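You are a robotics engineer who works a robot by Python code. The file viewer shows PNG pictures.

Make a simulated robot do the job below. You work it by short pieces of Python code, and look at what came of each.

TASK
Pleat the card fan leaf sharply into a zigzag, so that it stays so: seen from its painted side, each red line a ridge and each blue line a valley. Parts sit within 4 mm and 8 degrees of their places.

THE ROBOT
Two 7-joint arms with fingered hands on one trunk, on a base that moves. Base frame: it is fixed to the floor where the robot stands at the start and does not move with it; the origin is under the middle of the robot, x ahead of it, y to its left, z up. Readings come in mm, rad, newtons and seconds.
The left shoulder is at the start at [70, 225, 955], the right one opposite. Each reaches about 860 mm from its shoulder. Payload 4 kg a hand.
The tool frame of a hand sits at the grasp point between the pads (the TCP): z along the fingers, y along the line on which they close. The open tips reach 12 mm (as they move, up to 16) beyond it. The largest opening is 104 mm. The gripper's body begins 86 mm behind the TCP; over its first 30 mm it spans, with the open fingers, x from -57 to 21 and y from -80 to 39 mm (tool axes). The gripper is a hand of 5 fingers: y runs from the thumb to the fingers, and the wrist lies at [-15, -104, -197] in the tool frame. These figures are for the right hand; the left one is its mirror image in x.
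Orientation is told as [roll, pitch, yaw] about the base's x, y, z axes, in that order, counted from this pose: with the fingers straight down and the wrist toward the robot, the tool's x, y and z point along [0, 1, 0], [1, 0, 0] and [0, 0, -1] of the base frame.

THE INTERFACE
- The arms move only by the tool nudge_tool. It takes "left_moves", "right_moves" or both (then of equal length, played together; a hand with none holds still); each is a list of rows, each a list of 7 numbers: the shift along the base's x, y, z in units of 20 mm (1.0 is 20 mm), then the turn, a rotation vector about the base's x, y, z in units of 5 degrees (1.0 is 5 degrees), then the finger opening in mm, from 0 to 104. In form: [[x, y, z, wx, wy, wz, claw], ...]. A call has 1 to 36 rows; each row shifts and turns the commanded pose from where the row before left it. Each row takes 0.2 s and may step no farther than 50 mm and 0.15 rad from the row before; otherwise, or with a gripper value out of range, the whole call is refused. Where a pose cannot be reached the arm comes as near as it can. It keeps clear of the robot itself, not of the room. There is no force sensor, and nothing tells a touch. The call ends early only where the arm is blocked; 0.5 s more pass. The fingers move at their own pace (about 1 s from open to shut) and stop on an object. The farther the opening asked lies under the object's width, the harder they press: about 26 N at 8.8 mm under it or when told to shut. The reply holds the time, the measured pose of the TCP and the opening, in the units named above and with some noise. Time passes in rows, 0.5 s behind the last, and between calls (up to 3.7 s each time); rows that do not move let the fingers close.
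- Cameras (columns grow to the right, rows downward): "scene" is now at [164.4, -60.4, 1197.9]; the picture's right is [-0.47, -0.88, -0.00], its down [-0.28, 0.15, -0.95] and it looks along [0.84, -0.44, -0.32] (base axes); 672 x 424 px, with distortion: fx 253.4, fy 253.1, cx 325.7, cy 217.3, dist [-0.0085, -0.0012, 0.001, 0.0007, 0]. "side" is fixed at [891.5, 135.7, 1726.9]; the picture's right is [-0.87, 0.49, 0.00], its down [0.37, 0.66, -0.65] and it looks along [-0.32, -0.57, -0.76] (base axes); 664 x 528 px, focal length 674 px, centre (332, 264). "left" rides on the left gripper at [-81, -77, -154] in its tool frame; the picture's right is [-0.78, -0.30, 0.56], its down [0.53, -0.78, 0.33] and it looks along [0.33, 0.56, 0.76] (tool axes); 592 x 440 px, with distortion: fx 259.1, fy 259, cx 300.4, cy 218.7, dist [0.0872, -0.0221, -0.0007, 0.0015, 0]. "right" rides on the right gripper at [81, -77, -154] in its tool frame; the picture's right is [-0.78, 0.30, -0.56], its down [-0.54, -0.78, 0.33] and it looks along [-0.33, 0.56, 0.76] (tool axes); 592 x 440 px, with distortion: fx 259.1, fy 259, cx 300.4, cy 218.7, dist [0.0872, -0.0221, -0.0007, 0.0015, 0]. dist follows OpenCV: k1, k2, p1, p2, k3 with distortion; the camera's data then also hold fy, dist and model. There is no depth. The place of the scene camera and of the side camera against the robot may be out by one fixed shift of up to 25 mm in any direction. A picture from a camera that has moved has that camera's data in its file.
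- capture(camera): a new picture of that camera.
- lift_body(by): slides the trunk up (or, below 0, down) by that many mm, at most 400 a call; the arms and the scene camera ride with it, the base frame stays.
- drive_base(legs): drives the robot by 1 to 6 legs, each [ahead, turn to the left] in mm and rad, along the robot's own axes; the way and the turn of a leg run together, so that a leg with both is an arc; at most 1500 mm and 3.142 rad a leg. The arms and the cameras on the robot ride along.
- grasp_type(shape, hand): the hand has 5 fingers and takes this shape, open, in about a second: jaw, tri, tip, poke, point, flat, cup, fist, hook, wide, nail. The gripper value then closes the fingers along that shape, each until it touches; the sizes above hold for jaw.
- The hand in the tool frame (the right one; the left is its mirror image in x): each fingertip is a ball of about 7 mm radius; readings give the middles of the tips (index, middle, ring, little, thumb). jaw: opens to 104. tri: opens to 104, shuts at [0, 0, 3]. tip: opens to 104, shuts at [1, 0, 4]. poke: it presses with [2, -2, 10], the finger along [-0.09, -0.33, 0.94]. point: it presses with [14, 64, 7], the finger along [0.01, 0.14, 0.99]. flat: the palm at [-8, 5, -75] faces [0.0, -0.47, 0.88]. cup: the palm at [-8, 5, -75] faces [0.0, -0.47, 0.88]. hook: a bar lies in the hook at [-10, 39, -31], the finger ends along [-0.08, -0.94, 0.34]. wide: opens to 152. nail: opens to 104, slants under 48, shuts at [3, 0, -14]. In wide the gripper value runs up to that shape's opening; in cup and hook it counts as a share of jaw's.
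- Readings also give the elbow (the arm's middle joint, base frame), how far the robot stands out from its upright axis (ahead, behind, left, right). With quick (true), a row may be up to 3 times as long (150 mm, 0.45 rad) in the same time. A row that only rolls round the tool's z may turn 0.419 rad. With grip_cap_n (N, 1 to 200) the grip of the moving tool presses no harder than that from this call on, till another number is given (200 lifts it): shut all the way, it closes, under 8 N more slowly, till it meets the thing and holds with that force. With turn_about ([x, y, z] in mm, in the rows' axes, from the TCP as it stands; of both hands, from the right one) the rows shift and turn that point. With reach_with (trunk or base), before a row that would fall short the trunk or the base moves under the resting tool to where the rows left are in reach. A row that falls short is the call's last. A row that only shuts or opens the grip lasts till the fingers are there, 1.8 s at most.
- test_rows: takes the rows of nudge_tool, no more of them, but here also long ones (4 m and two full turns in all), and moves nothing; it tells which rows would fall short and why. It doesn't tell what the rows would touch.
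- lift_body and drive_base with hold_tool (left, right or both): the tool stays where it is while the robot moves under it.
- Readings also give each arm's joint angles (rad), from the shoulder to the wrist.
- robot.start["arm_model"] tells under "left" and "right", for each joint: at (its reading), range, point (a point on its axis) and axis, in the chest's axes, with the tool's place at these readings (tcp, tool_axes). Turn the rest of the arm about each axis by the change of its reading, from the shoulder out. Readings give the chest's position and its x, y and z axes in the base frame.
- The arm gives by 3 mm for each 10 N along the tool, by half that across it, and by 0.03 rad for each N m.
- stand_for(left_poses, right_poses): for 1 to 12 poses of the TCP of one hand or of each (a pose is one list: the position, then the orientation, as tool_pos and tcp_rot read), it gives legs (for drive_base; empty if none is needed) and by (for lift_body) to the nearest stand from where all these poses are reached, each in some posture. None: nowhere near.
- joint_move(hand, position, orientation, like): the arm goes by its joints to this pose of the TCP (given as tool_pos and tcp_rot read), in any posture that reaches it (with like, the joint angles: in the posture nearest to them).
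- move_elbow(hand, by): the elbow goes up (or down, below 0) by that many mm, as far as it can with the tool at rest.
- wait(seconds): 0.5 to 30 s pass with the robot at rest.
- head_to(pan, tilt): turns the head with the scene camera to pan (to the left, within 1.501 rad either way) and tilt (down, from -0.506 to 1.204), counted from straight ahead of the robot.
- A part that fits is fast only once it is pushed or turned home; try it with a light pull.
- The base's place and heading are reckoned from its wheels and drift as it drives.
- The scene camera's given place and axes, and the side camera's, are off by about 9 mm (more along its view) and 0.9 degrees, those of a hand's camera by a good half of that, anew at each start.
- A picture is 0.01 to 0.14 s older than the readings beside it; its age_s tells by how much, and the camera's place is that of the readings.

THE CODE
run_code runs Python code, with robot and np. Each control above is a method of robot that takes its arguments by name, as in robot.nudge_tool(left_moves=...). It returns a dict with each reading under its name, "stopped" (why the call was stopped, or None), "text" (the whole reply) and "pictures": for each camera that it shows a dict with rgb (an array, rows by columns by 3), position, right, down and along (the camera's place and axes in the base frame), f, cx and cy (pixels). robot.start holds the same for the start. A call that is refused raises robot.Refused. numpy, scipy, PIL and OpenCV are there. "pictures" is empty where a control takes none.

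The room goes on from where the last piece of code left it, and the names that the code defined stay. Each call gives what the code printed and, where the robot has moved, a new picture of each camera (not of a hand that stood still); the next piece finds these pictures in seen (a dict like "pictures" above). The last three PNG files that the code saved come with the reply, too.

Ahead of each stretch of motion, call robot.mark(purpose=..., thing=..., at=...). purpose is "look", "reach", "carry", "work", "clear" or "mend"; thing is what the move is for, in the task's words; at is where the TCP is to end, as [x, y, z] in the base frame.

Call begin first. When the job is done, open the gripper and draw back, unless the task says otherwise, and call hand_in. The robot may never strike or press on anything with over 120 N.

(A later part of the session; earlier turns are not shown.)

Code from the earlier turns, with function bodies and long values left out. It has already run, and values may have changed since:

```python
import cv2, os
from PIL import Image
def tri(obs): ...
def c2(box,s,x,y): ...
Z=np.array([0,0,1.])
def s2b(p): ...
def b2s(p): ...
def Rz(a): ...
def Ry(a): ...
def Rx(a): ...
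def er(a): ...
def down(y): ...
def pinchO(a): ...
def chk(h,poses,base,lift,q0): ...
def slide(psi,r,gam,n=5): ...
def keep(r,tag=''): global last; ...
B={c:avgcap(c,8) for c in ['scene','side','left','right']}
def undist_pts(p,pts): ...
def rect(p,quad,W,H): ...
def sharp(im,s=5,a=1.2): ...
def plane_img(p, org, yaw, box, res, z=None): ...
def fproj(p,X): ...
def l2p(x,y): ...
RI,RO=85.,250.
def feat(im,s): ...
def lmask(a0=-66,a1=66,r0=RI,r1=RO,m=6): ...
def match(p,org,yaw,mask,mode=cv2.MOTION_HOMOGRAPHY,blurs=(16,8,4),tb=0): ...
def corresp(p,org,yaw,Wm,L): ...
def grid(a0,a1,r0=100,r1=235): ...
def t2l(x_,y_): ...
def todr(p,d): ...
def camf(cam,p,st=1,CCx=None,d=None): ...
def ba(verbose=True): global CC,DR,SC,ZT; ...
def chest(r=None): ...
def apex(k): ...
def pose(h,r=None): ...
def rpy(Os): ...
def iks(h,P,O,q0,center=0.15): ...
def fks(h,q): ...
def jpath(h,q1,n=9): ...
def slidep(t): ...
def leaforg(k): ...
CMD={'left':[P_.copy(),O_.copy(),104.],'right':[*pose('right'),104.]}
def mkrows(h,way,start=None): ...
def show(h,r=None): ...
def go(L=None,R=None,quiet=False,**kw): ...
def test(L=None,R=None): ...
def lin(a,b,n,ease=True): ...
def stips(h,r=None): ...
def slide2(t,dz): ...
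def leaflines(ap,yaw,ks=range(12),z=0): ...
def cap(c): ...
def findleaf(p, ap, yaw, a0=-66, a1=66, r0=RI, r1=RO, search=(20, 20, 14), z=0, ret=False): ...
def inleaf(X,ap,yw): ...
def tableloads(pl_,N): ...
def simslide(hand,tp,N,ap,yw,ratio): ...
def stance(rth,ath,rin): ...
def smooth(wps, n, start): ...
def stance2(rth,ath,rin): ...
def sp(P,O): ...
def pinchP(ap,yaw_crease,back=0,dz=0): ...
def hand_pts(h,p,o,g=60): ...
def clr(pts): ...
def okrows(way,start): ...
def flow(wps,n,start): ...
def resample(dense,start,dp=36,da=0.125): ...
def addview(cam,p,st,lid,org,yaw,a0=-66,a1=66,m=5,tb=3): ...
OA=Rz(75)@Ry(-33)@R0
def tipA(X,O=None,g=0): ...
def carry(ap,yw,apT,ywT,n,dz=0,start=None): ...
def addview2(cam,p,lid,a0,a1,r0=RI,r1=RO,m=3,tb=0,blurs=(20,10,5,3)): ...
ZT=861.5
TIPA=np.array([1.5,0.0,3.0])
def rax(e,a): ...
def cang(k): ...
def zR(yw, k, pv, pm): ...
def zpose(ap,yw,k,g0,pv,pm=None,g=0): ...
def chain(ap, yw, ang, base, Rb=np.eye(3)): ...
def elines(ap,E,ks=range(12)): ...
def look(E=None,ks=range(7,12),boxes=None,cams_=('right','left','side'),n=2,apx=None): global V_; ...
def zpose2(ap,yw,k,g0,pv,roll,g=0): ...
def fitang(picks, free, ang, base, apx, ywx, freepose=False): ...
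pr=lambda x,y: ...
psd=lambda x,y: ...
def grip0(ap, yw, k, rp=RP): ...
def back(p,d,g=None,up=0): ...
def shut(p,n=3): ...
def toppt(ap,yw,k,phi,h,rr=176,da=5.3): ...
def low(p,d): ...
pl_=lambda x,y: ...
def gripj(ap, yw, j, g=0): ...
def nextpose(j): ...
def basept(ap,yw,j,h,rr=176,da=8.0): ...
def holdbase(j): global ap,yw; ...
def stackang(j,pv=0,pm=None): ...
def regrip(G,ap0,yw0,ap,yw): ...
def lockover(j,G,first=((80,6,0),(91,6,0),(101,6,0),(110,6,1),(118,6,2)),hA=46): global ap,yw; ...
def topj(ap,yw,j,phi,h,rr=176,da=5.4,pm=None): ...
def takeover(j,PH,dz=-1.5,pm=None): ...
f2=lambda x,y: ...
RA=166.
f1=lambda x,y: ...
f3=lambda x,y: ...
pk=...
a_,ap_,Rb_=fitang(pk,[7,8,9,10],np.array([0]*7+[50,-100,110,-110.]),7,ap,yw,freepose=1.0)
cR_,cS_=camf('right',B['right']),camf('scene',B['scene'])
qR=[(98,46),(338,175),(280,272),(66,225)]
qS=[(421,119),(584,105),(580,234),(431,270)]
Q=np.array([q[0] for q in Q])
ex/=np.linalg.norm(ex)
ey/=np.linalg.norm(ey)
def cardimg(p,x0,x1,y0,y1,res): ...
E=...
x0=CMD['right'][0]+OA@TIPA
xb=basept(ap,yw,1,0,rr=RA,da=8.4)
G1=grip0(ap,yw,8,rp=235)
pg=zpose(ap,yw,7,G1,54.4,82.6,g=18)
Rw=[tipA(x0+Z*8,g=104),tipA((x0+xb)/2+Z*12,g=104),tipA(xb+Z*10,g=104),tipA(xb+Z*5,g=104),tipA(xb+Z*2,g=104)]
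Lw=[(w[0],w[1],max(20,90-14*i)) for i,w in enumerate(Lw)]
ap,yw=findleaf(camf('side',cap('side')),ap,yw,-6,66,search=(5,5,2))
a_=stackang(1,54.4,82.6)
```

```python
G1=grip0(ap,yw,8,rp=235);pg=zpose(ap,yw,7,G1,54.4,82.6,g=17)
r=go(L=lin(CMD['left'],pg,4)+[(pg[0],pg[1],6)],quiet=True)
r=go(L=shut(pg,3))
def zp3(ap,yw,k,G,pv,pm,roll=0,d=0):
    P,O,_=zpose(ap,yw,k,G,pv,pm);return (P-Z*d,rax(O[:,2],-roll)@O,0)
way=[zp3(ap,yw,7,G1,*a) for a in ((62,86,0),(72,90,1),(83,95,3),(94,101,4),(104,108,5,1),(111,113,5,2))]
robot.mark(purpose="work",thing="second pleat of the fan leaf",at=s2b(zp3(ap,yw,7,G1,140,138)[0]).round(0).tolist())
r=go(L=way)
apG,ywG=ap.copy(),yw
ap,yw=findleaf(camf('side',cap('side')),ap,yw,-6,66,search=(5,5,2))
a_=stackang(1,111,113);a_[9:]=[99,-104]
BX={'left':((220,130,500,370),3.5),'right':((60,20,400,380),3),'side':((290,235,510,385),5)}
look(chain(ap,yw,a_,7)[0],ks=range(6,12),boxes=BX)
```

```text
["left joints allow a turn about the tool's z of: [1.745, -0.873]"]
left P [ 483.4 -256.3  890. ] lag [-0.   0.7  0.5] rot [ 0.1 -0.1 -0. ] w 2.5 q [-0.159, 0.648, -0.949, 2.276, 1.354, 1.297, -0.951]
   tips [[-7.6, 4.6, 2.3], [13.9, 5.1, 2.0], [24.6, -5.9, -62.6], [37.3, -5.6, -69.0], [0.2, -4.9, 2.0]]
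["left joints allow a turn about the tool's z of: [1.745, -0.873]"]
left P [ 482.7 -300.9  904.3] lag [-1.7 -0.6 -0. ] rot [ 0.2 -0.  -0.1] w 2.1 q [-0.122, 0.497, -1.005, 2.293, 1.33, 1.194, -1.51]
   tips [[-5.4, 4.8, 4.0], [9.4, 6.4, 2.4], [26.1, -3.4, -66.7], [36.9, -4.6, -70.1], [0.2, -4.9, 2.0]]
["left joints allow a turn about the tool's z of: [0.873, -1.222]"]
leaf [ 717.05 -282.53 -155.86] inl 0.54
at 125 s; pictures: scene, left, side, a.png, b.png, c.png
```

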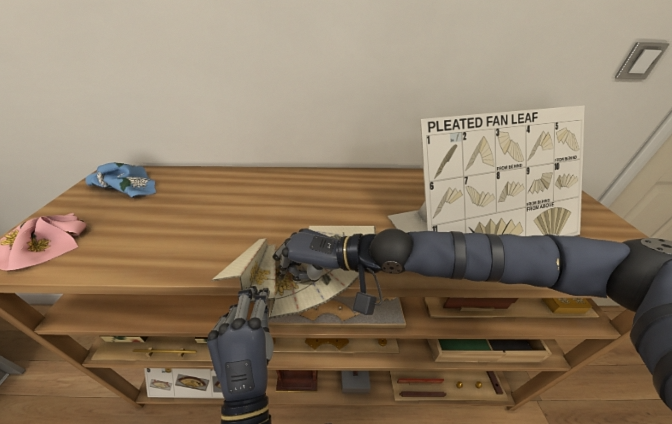

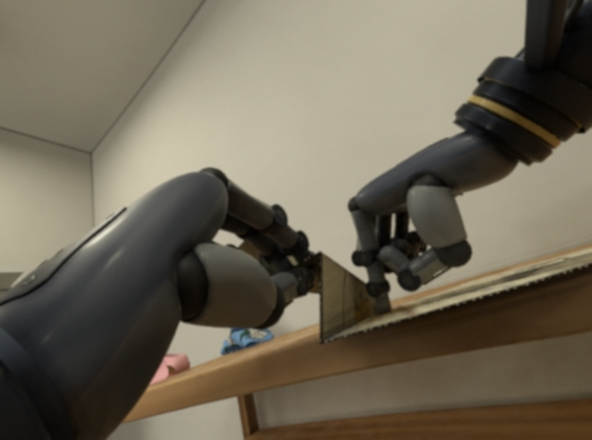

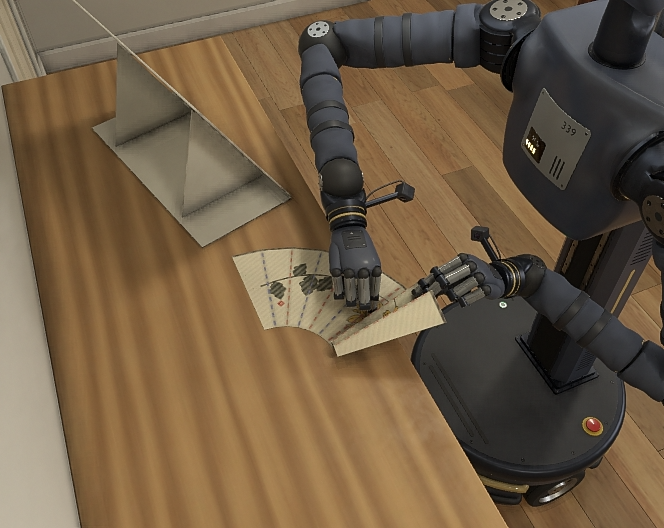

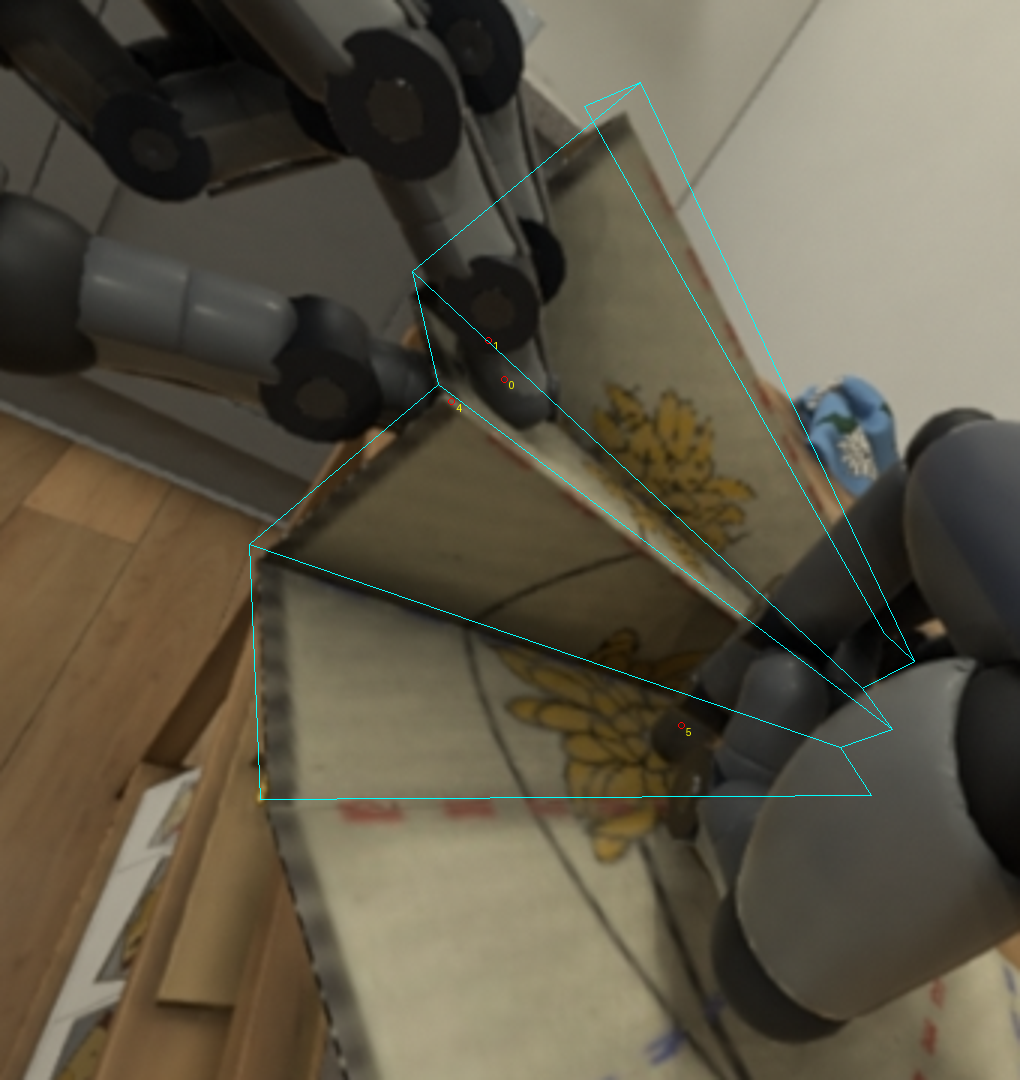

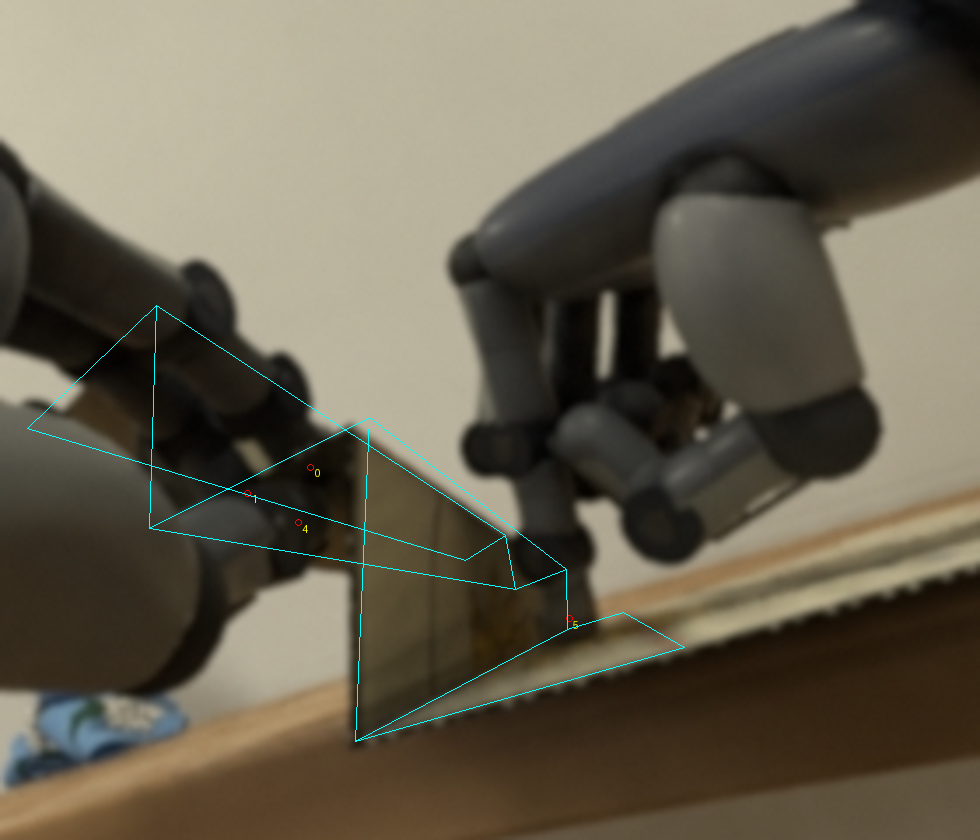

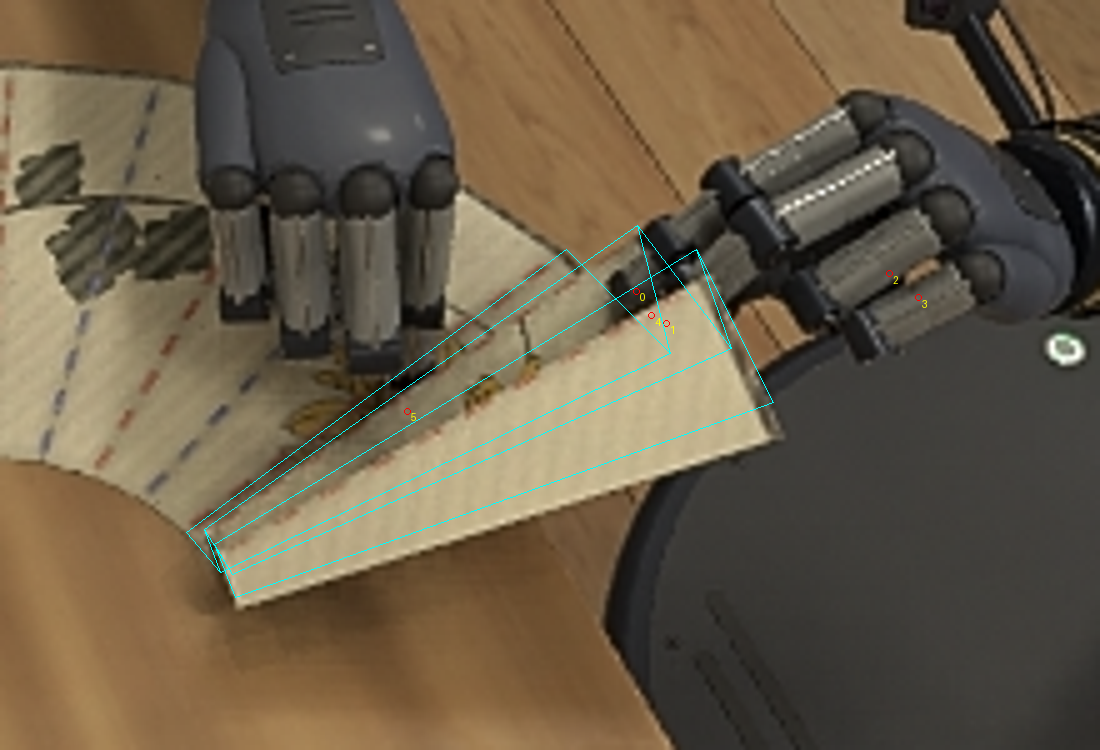

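```python
G1=regrip(G1,apG,ywG,ap,yw);apG,ywG=ap.copy(),yw
def lock2(j,G,seq,hold=1,hA=44):
    k=9-2*j;tA=er(yw+cang(k)+96);x0=CMD['right'][0]+OA@TIPA
    Lw=[zp3(ap,yw,k,G,*a) for a in seq]
    Rw=[tipA(x0,g=104)]*hold+[tipA(x0+Z*h+tA*s_,g=104) for h,s_ in ((8,5),(19,14),(32,18),(hA,16))]
    go(L=Lw,R=Rw)
lock2(1,G1,((115,115,4,3.5),(121,120,3,3.5),(128,126,2,2.5),(134,131,1,1.5),(140,136,0,0.5)))
ap,yw=findleaf(camf('side',cap('side')),ap,yw,-6,66,search=(10,10,6))
a_=stackang(1,135,136);a_[9:]=[99,-104]
look(chain(ap,yw,a_,7)[0],ks=range(6,12),boxes=BX)
```

```text
left P [ 484.6 -321.   894.9] lag [0.  0.2 0.8] rot [ 0.1  0.2 -0. ] w 0.9 q [-0.106, 0.424, -1.031, 2.206, 1.234, 1.175, -1.681]
   tips [[-8.1, 5.0, 3.1], [7.6, 6.4, 3.0], [26.1, -3.4, -66.7], [36.9, -4.6, -70.1], [-0.8, -4.0, 1.8]]
right P [ 560.  -336.2  909.4] lag [-2.2  2.5 -0.6] rot [ 0.1 -0.  -0.1] w 0.0 q [1.503, 0.668, -1.696, 1.963, 1.496, -0.213, -0.042]
   tips [[2.0, 0.4, 3.1], [-8.9, -4.0, -46.4], [-24.0, -7.1, -54.7], [-37.3, -8.5, -61.3], [6.4, -3.4, -41.3]]
["left joints allow a turn about the tool's z of: [1.047, -1.571]", "right joints allow a turn about the tool's z of: [0.0, 0.0]"]
leaf [ 717.59 -282.28 -155.31] inl 0.45
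at 126 s; pictures: scene, right, left, side, a.png, b.png, c.png
```

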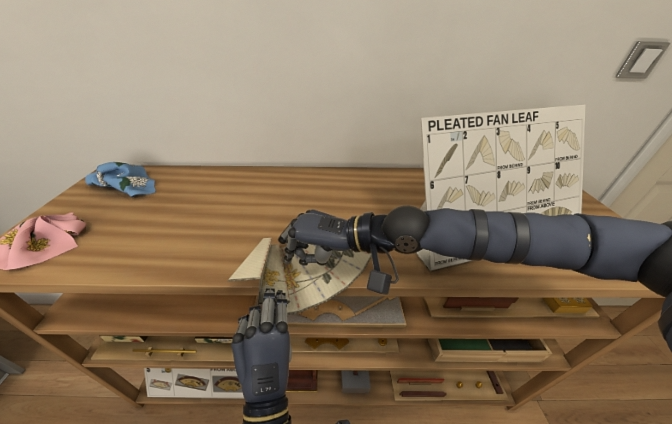

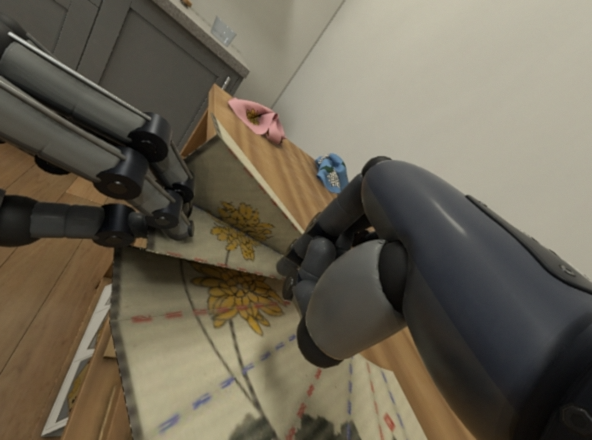

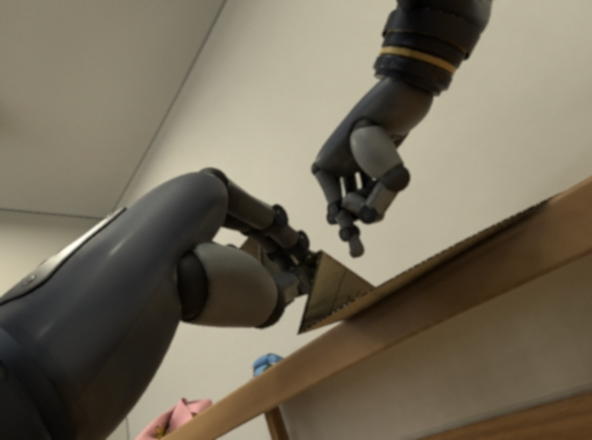

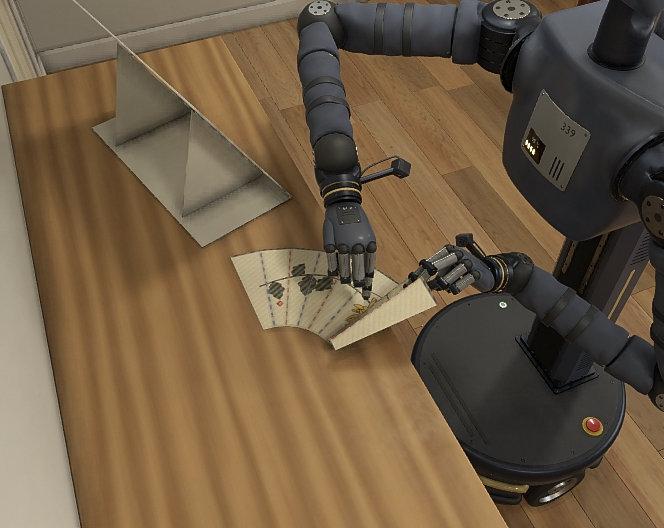

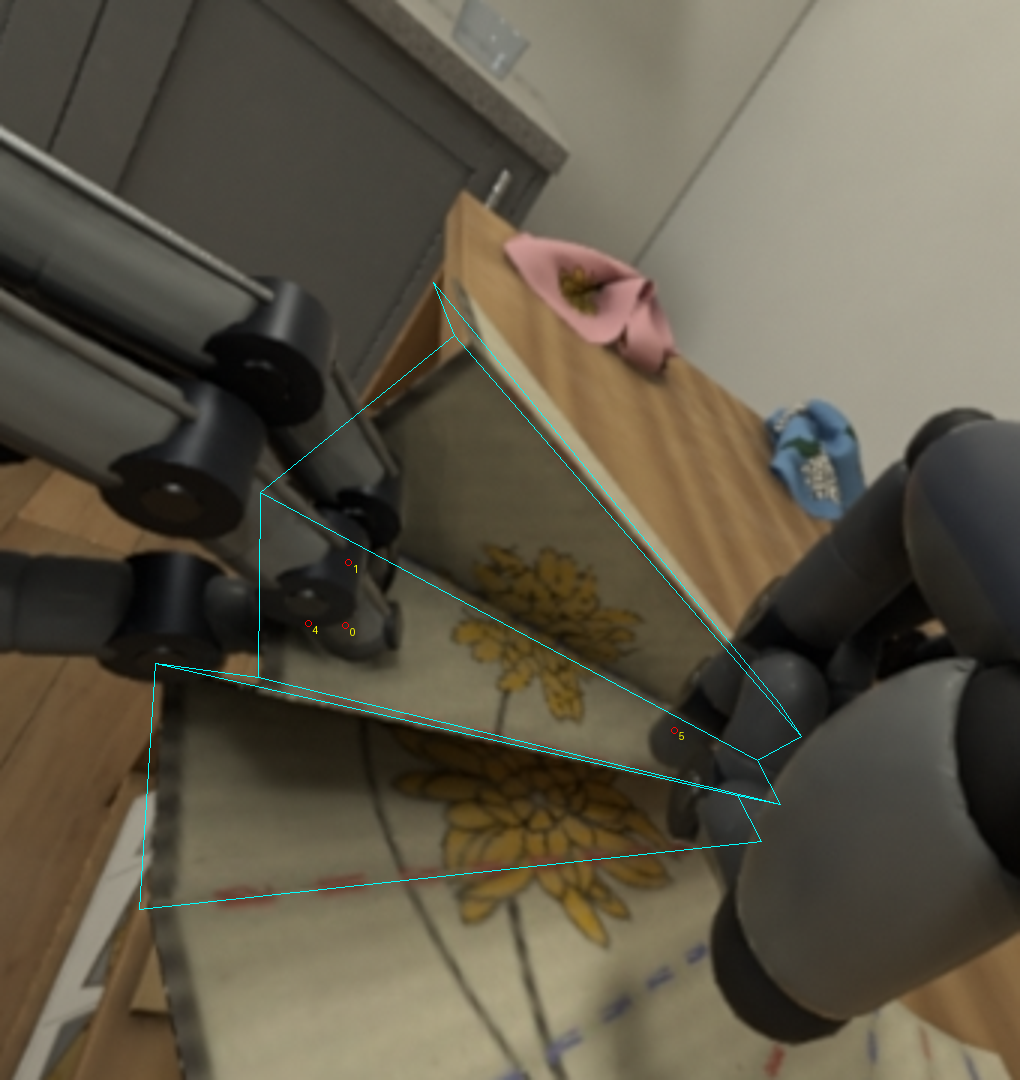

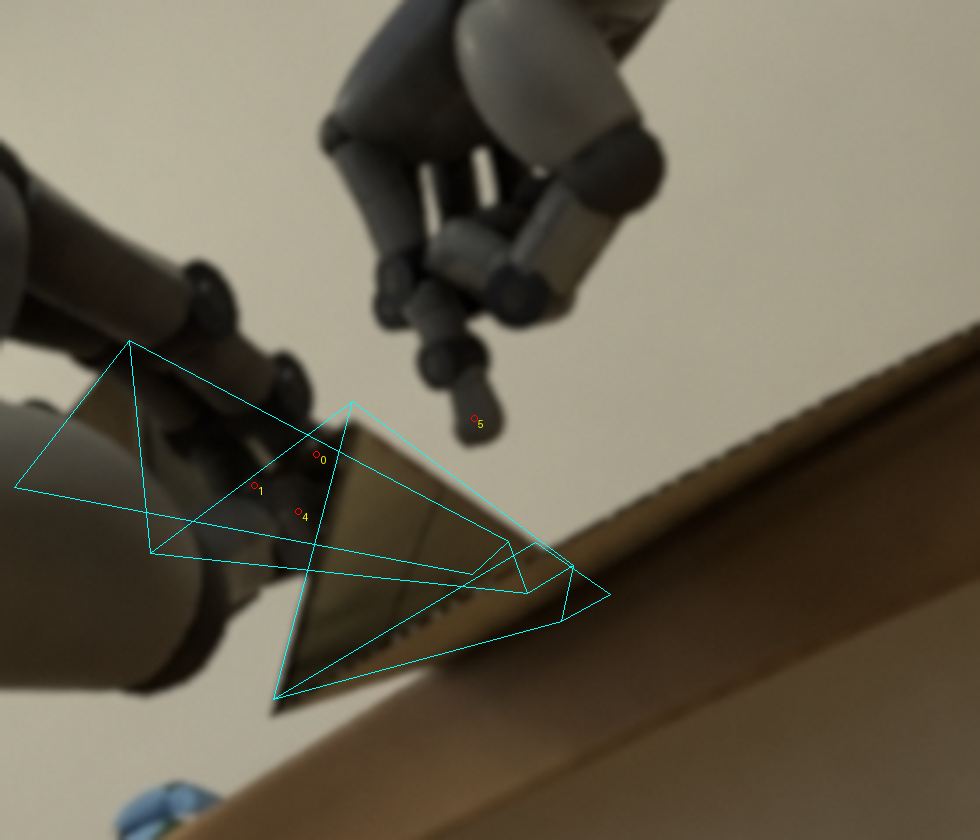

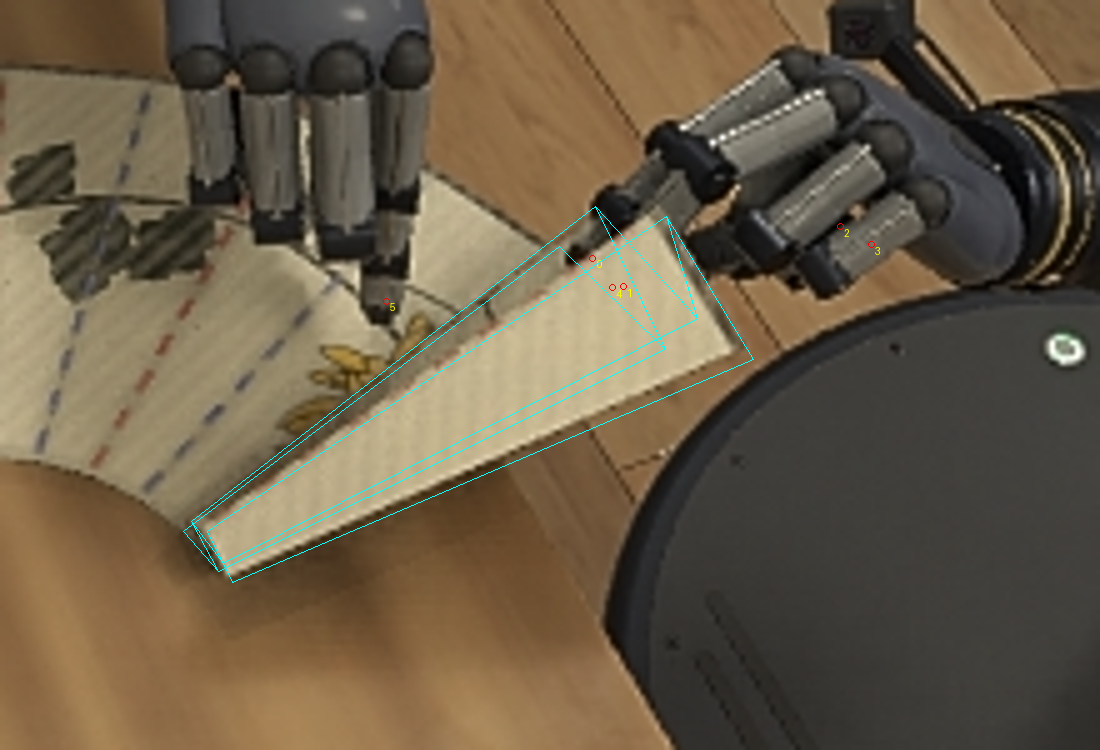

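```python
def topH(ap,yw,j,pv,pm,h,rr,da=4.7):
    k=9-2*j;return ap+zR(yw,k,pv,pm)@(rr*er(yw+cang(k+1)-da))+Z*h
def takeover2(j,pv,pm,rr,dz=-2.5):
    xa=topH(ap,yw,j,pv,pm,3.5+dz,rr);x0=CMD['right'][0]+OA@TIPA;print('top',inleaf(xa,ap,yw).round(1))
    robot.mark(purpose="work",thing="pleat %d of the fan leaf"%(j+1),at=s2b(tipA(topH(ap,yw,j,172.5,172.5,1,rr))[0]).round(0).tolist())
    Rw=flow([tipA(np.r_[xa[:2]*0.8+x0[:2]*0.2,max(x0[2]-6,xa[2]+12)],g=104),tipA(xa,g=104)],5,CMD['right'])
    go(R=Rw)
takeover2(1,136,132,RA-2)
look(chain(ap,yw,a_,7)[0],ks=range(6,12),boxes=BX)
print(inleaf(stips('right'),ap,yw)[0].round(1))
```

```text
top [[162.1 -14.   25.7]]
right P [ 557.7 -313.2  892.2] lag [-1.6  1.   2.5] rot [ 0.3 -0.1 -0.1] w 0.0 q [1.408, 0.602, -1.646, 1.936, 1.248, -0.239, 0.147]
   tips [[2.0, -0.3, 3.1], [-8.9, -4.0, -46.4], [-24.0, -7.1, -54.7], [-37.3, -8.5, -61.3], [6.4, -3.4, -41.3]]
["right joints allow a turn about the tool's z of: [1.92, 0.0]"]
[164.1 -14.5  27.9]
at 128 s; pictures: scene, right, side, a.png, b.png, c.png
```

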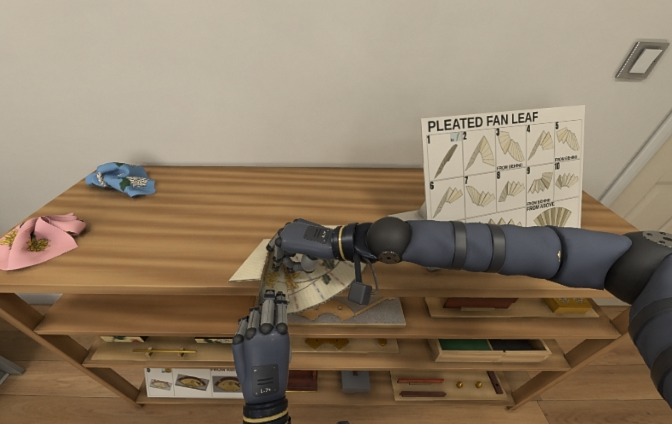

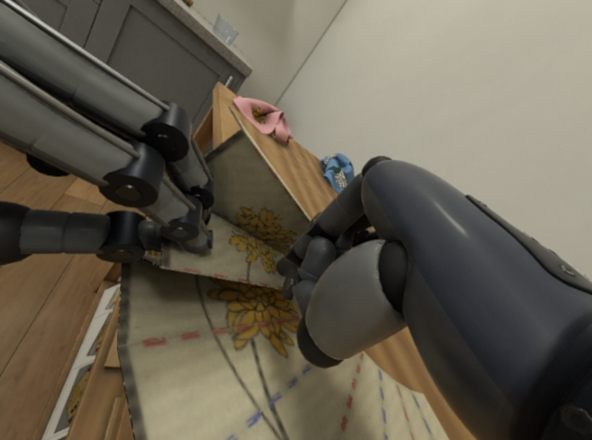

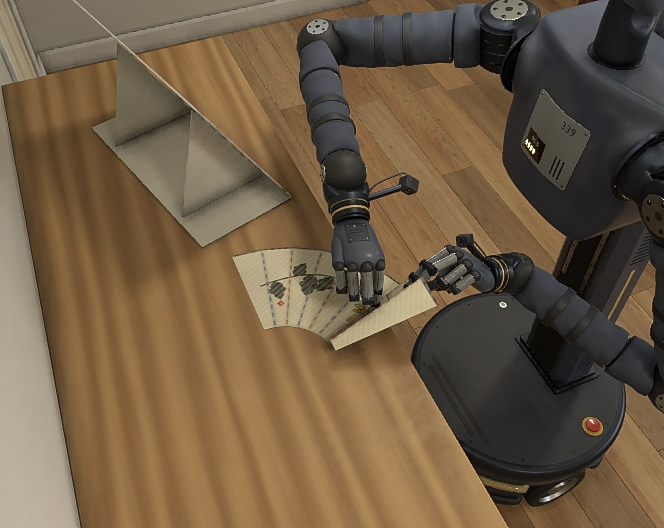

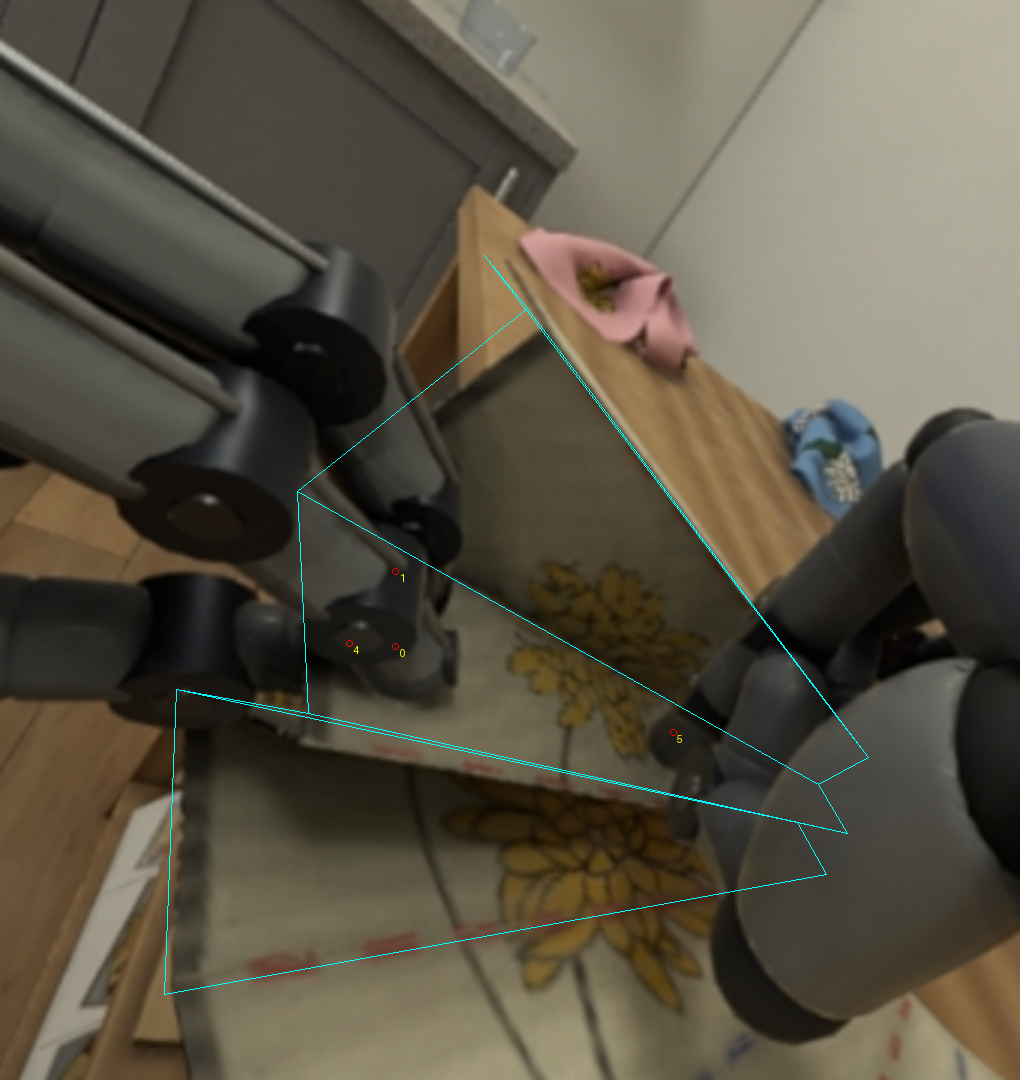

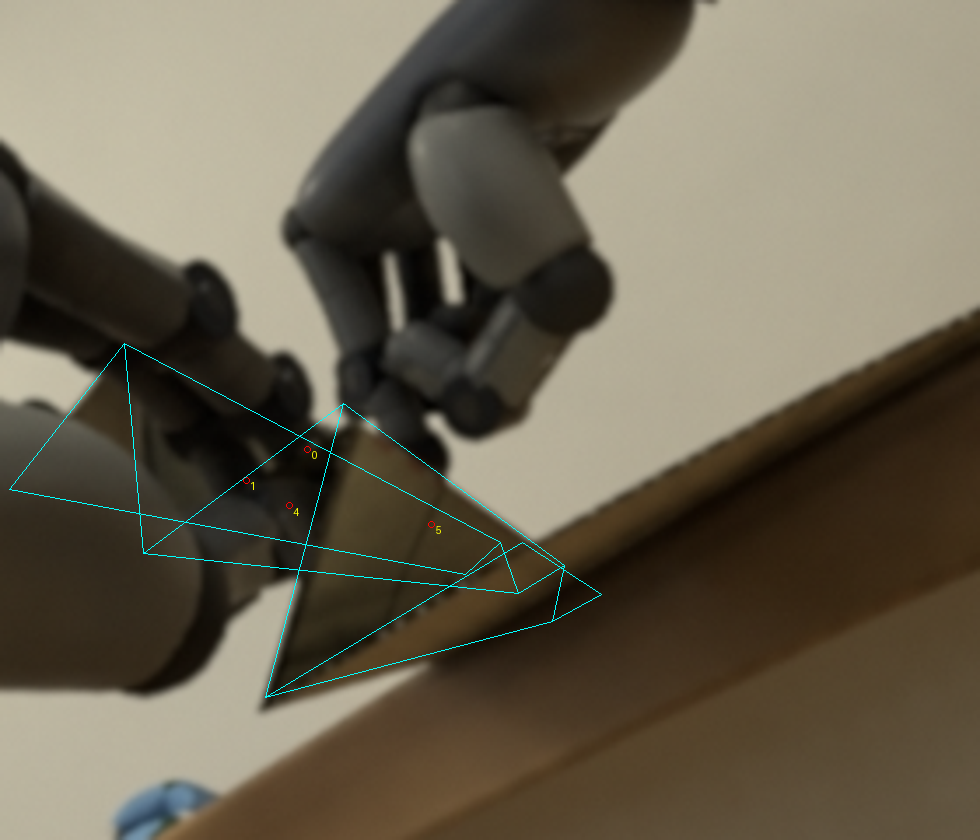

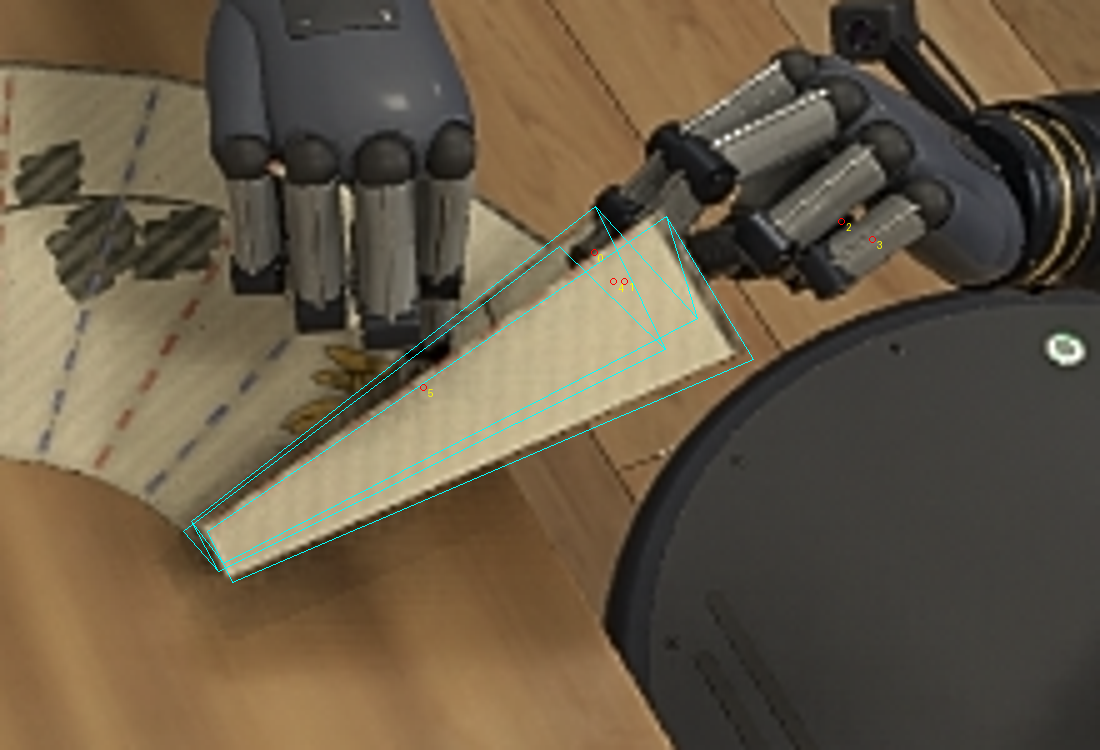

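```python
def slipout():
    c=CMD['left'];a=CMD['right']
    go(L=[back(c,0,10,2.5),back(c,0,11,3),back(c,5,12,3.5),back(c,17,13,3.5),back(c,33,16,3)],R=[(a[0]-Z*1.0,a[1],104)])
slipout()
ap,yw=findleaf(camf('side',cap('side')),ap,yw,6,66,search=(10,10,6))
look(chain(ap,yw,a_,7)[0],ks=range(6,12),boxes=BX)
```

```text
left P [ 450.5 -326.3  902.3] lag [-2.2  0.4  0.6] rot [ 0.   0.3 -0.1] w 16.4 q [-0.161, 0.428, -1.1, 2.251, 1.162, 1.21, -1.716]
   tips [[-8.8, 15.3, 3.9], [9.7, 14.5, 3.9], [24.6, -7.3, -56.4], [35.7, -8.0, -62.0], [-0.2, -16.3, 2.7]]
right P [ 558.3 -313.6  888.7] lag [-1.   0.7  0. ] rot [ 0.  -0.1 -0.1] w 0.0 q [1.403, 0.599, -1.649, 1.932, 1.243, -0.239, 0.145]
   tips [[1.8, 0.1, 2.7], [-8.9, -4.0, -46.4], [-24.0, -7.1, -54.7], [-37.3, -8.5, -61.3], [6.4, -3.4, -41.3]]
["left joints allow a turn about the tool's z of: [0.524, -1.396]", "right joints allow a turn about the tool's z of: [1.92, 0.0]"]
leaf [ 717.68 -276.63 -154.28] inl 0.59
at 130 s; pictures: scene, right, left, side, a.png, b.png, c.png
```

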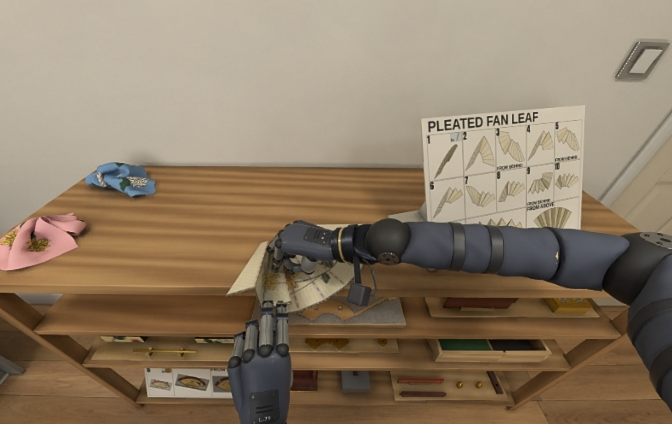

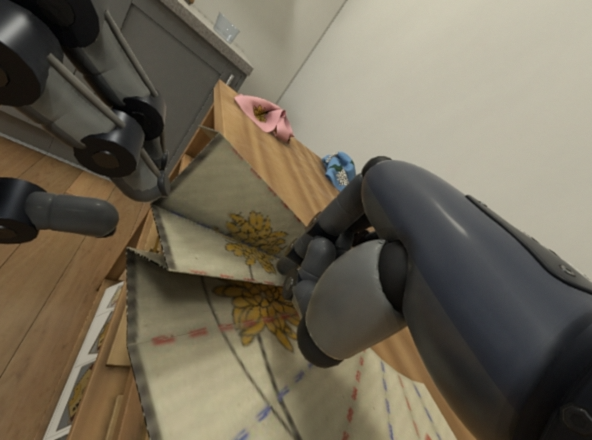

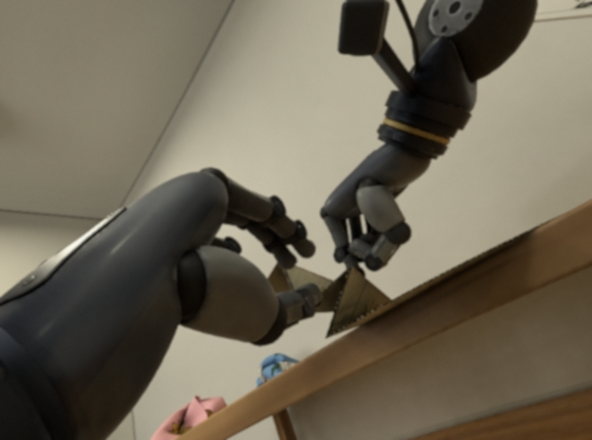

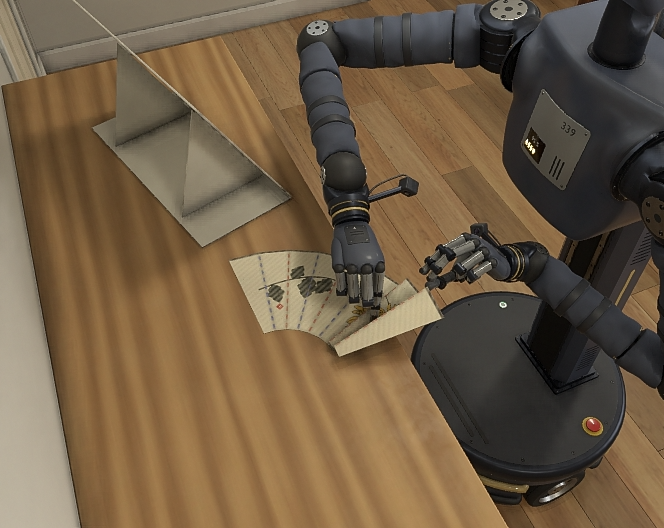

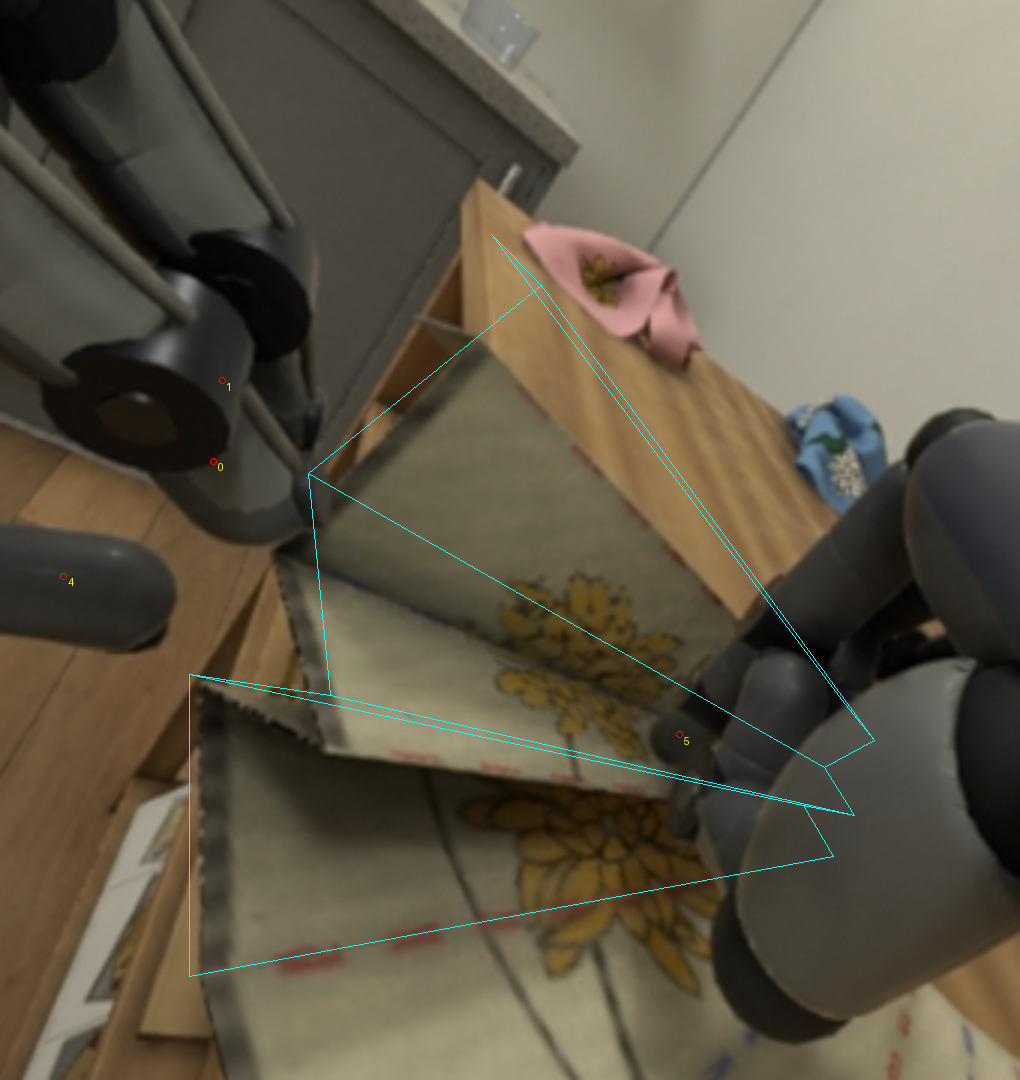

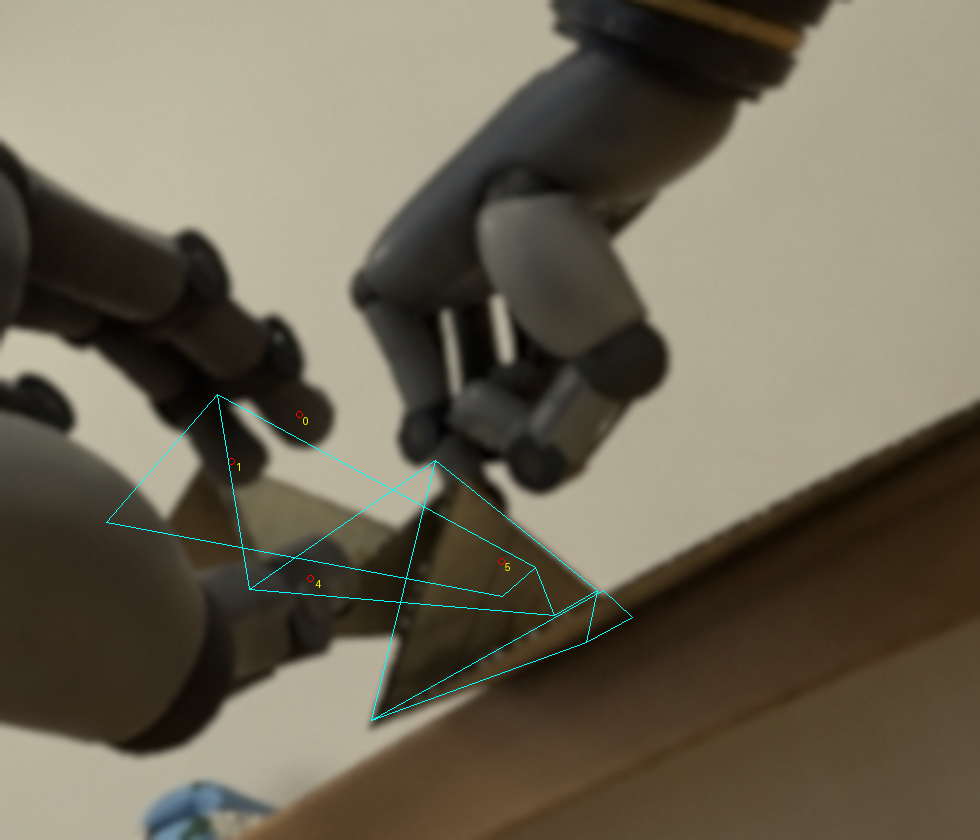

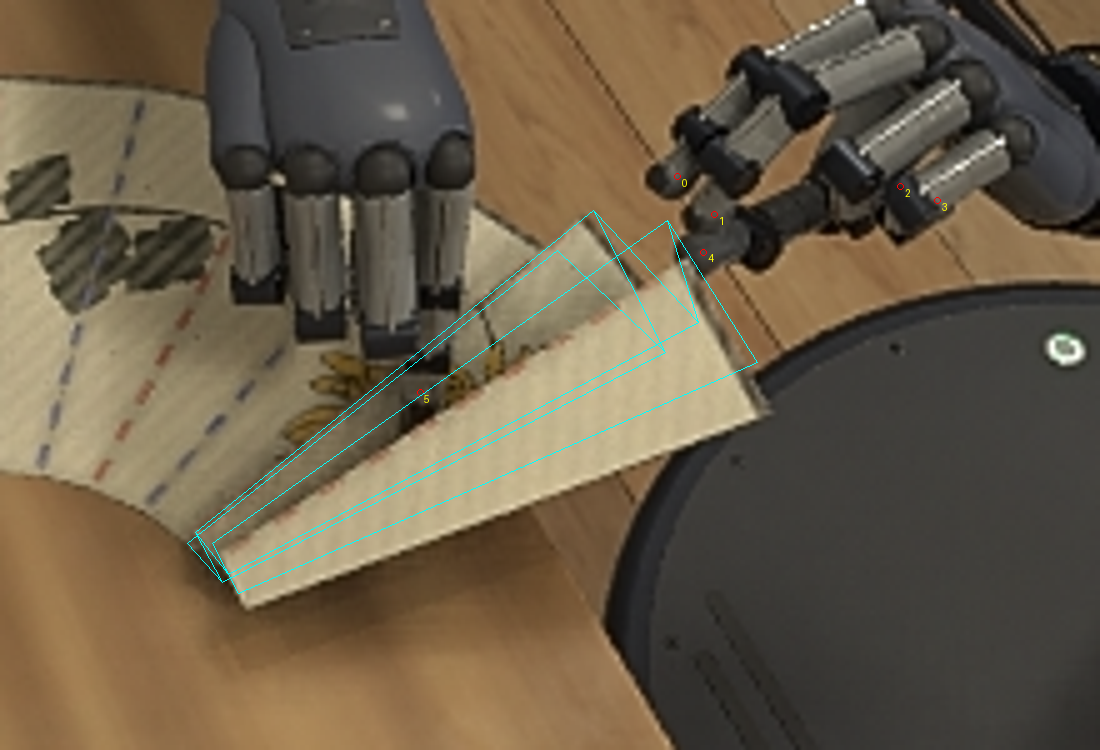

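```python
def pressflat(j,pv,rr,zc=2.0,hold=4):
    x0=CMD['right'][0]+OA@TIPA
    p0=topH(ap,yw,j,pv,pv,0,rr);h0=x0[2]-p0[2]
    Rw=[]
    for p,h in ((pv+8,h0),(pv+16,h0*0.6+1.4),(min(pv+24,168),3.0),(172.5,2.5)):
        q_=topH(ap,yw,j,p,p,0,rr);Rw.append(tipA(np.r_[x0[:2]+(q_-p0)[:2],q_[2]+h],g=104))
    xe=Rw[-1][0]+OA@TIPA
    Rw+=[tipA(np.r_[xe[:2],ZT+(zc+6.5)/2],g=104)]+[tipA(np.r_[xe[:2],ZT+zc],g=104)]*hold
    go(R=Rw);print(inleaf(stips('right'),ap,yw)[0].round(1))
pressflat(1,140,RA-2)
ap,yw=findleaf(camf('side',cap('side')),ap,yw,6,66,search=(10,10,6))
a_=stackang(1,172.5,172.5);a_[9:]=[99,-104]
look(chain(ap,yw,a_,7)[0],ks=range(6,12),boxes={**BX,'left':((260,210,460,370),5)})
```

```text
right P [ 556.7 -322.7  872.5] lag [-3.  -0.7  6.5] rot [ 0.5 -0.2 -0.1] w 0.0 q [1.388, 0.618, -1.689, 1.923, 1.265, -0.183, 0.089]
   tips [[2.4, 0.7, 2.9], [-8.9, -4.0, -46.4], [-24.0, -7.1, -54.7], [-37.3, -8.5, -61.3], [6.4, -3.4, -41.3]]
["right joints allow a turn about the tool's z of: [1.92, 0.0]"]
[168.4 -10.8   9. ]
leaf [ 716.98 -276.45 -154.26] inl 0.6
at 132 s; pictures: scene, right, side, a.png, b.png, c.png
```

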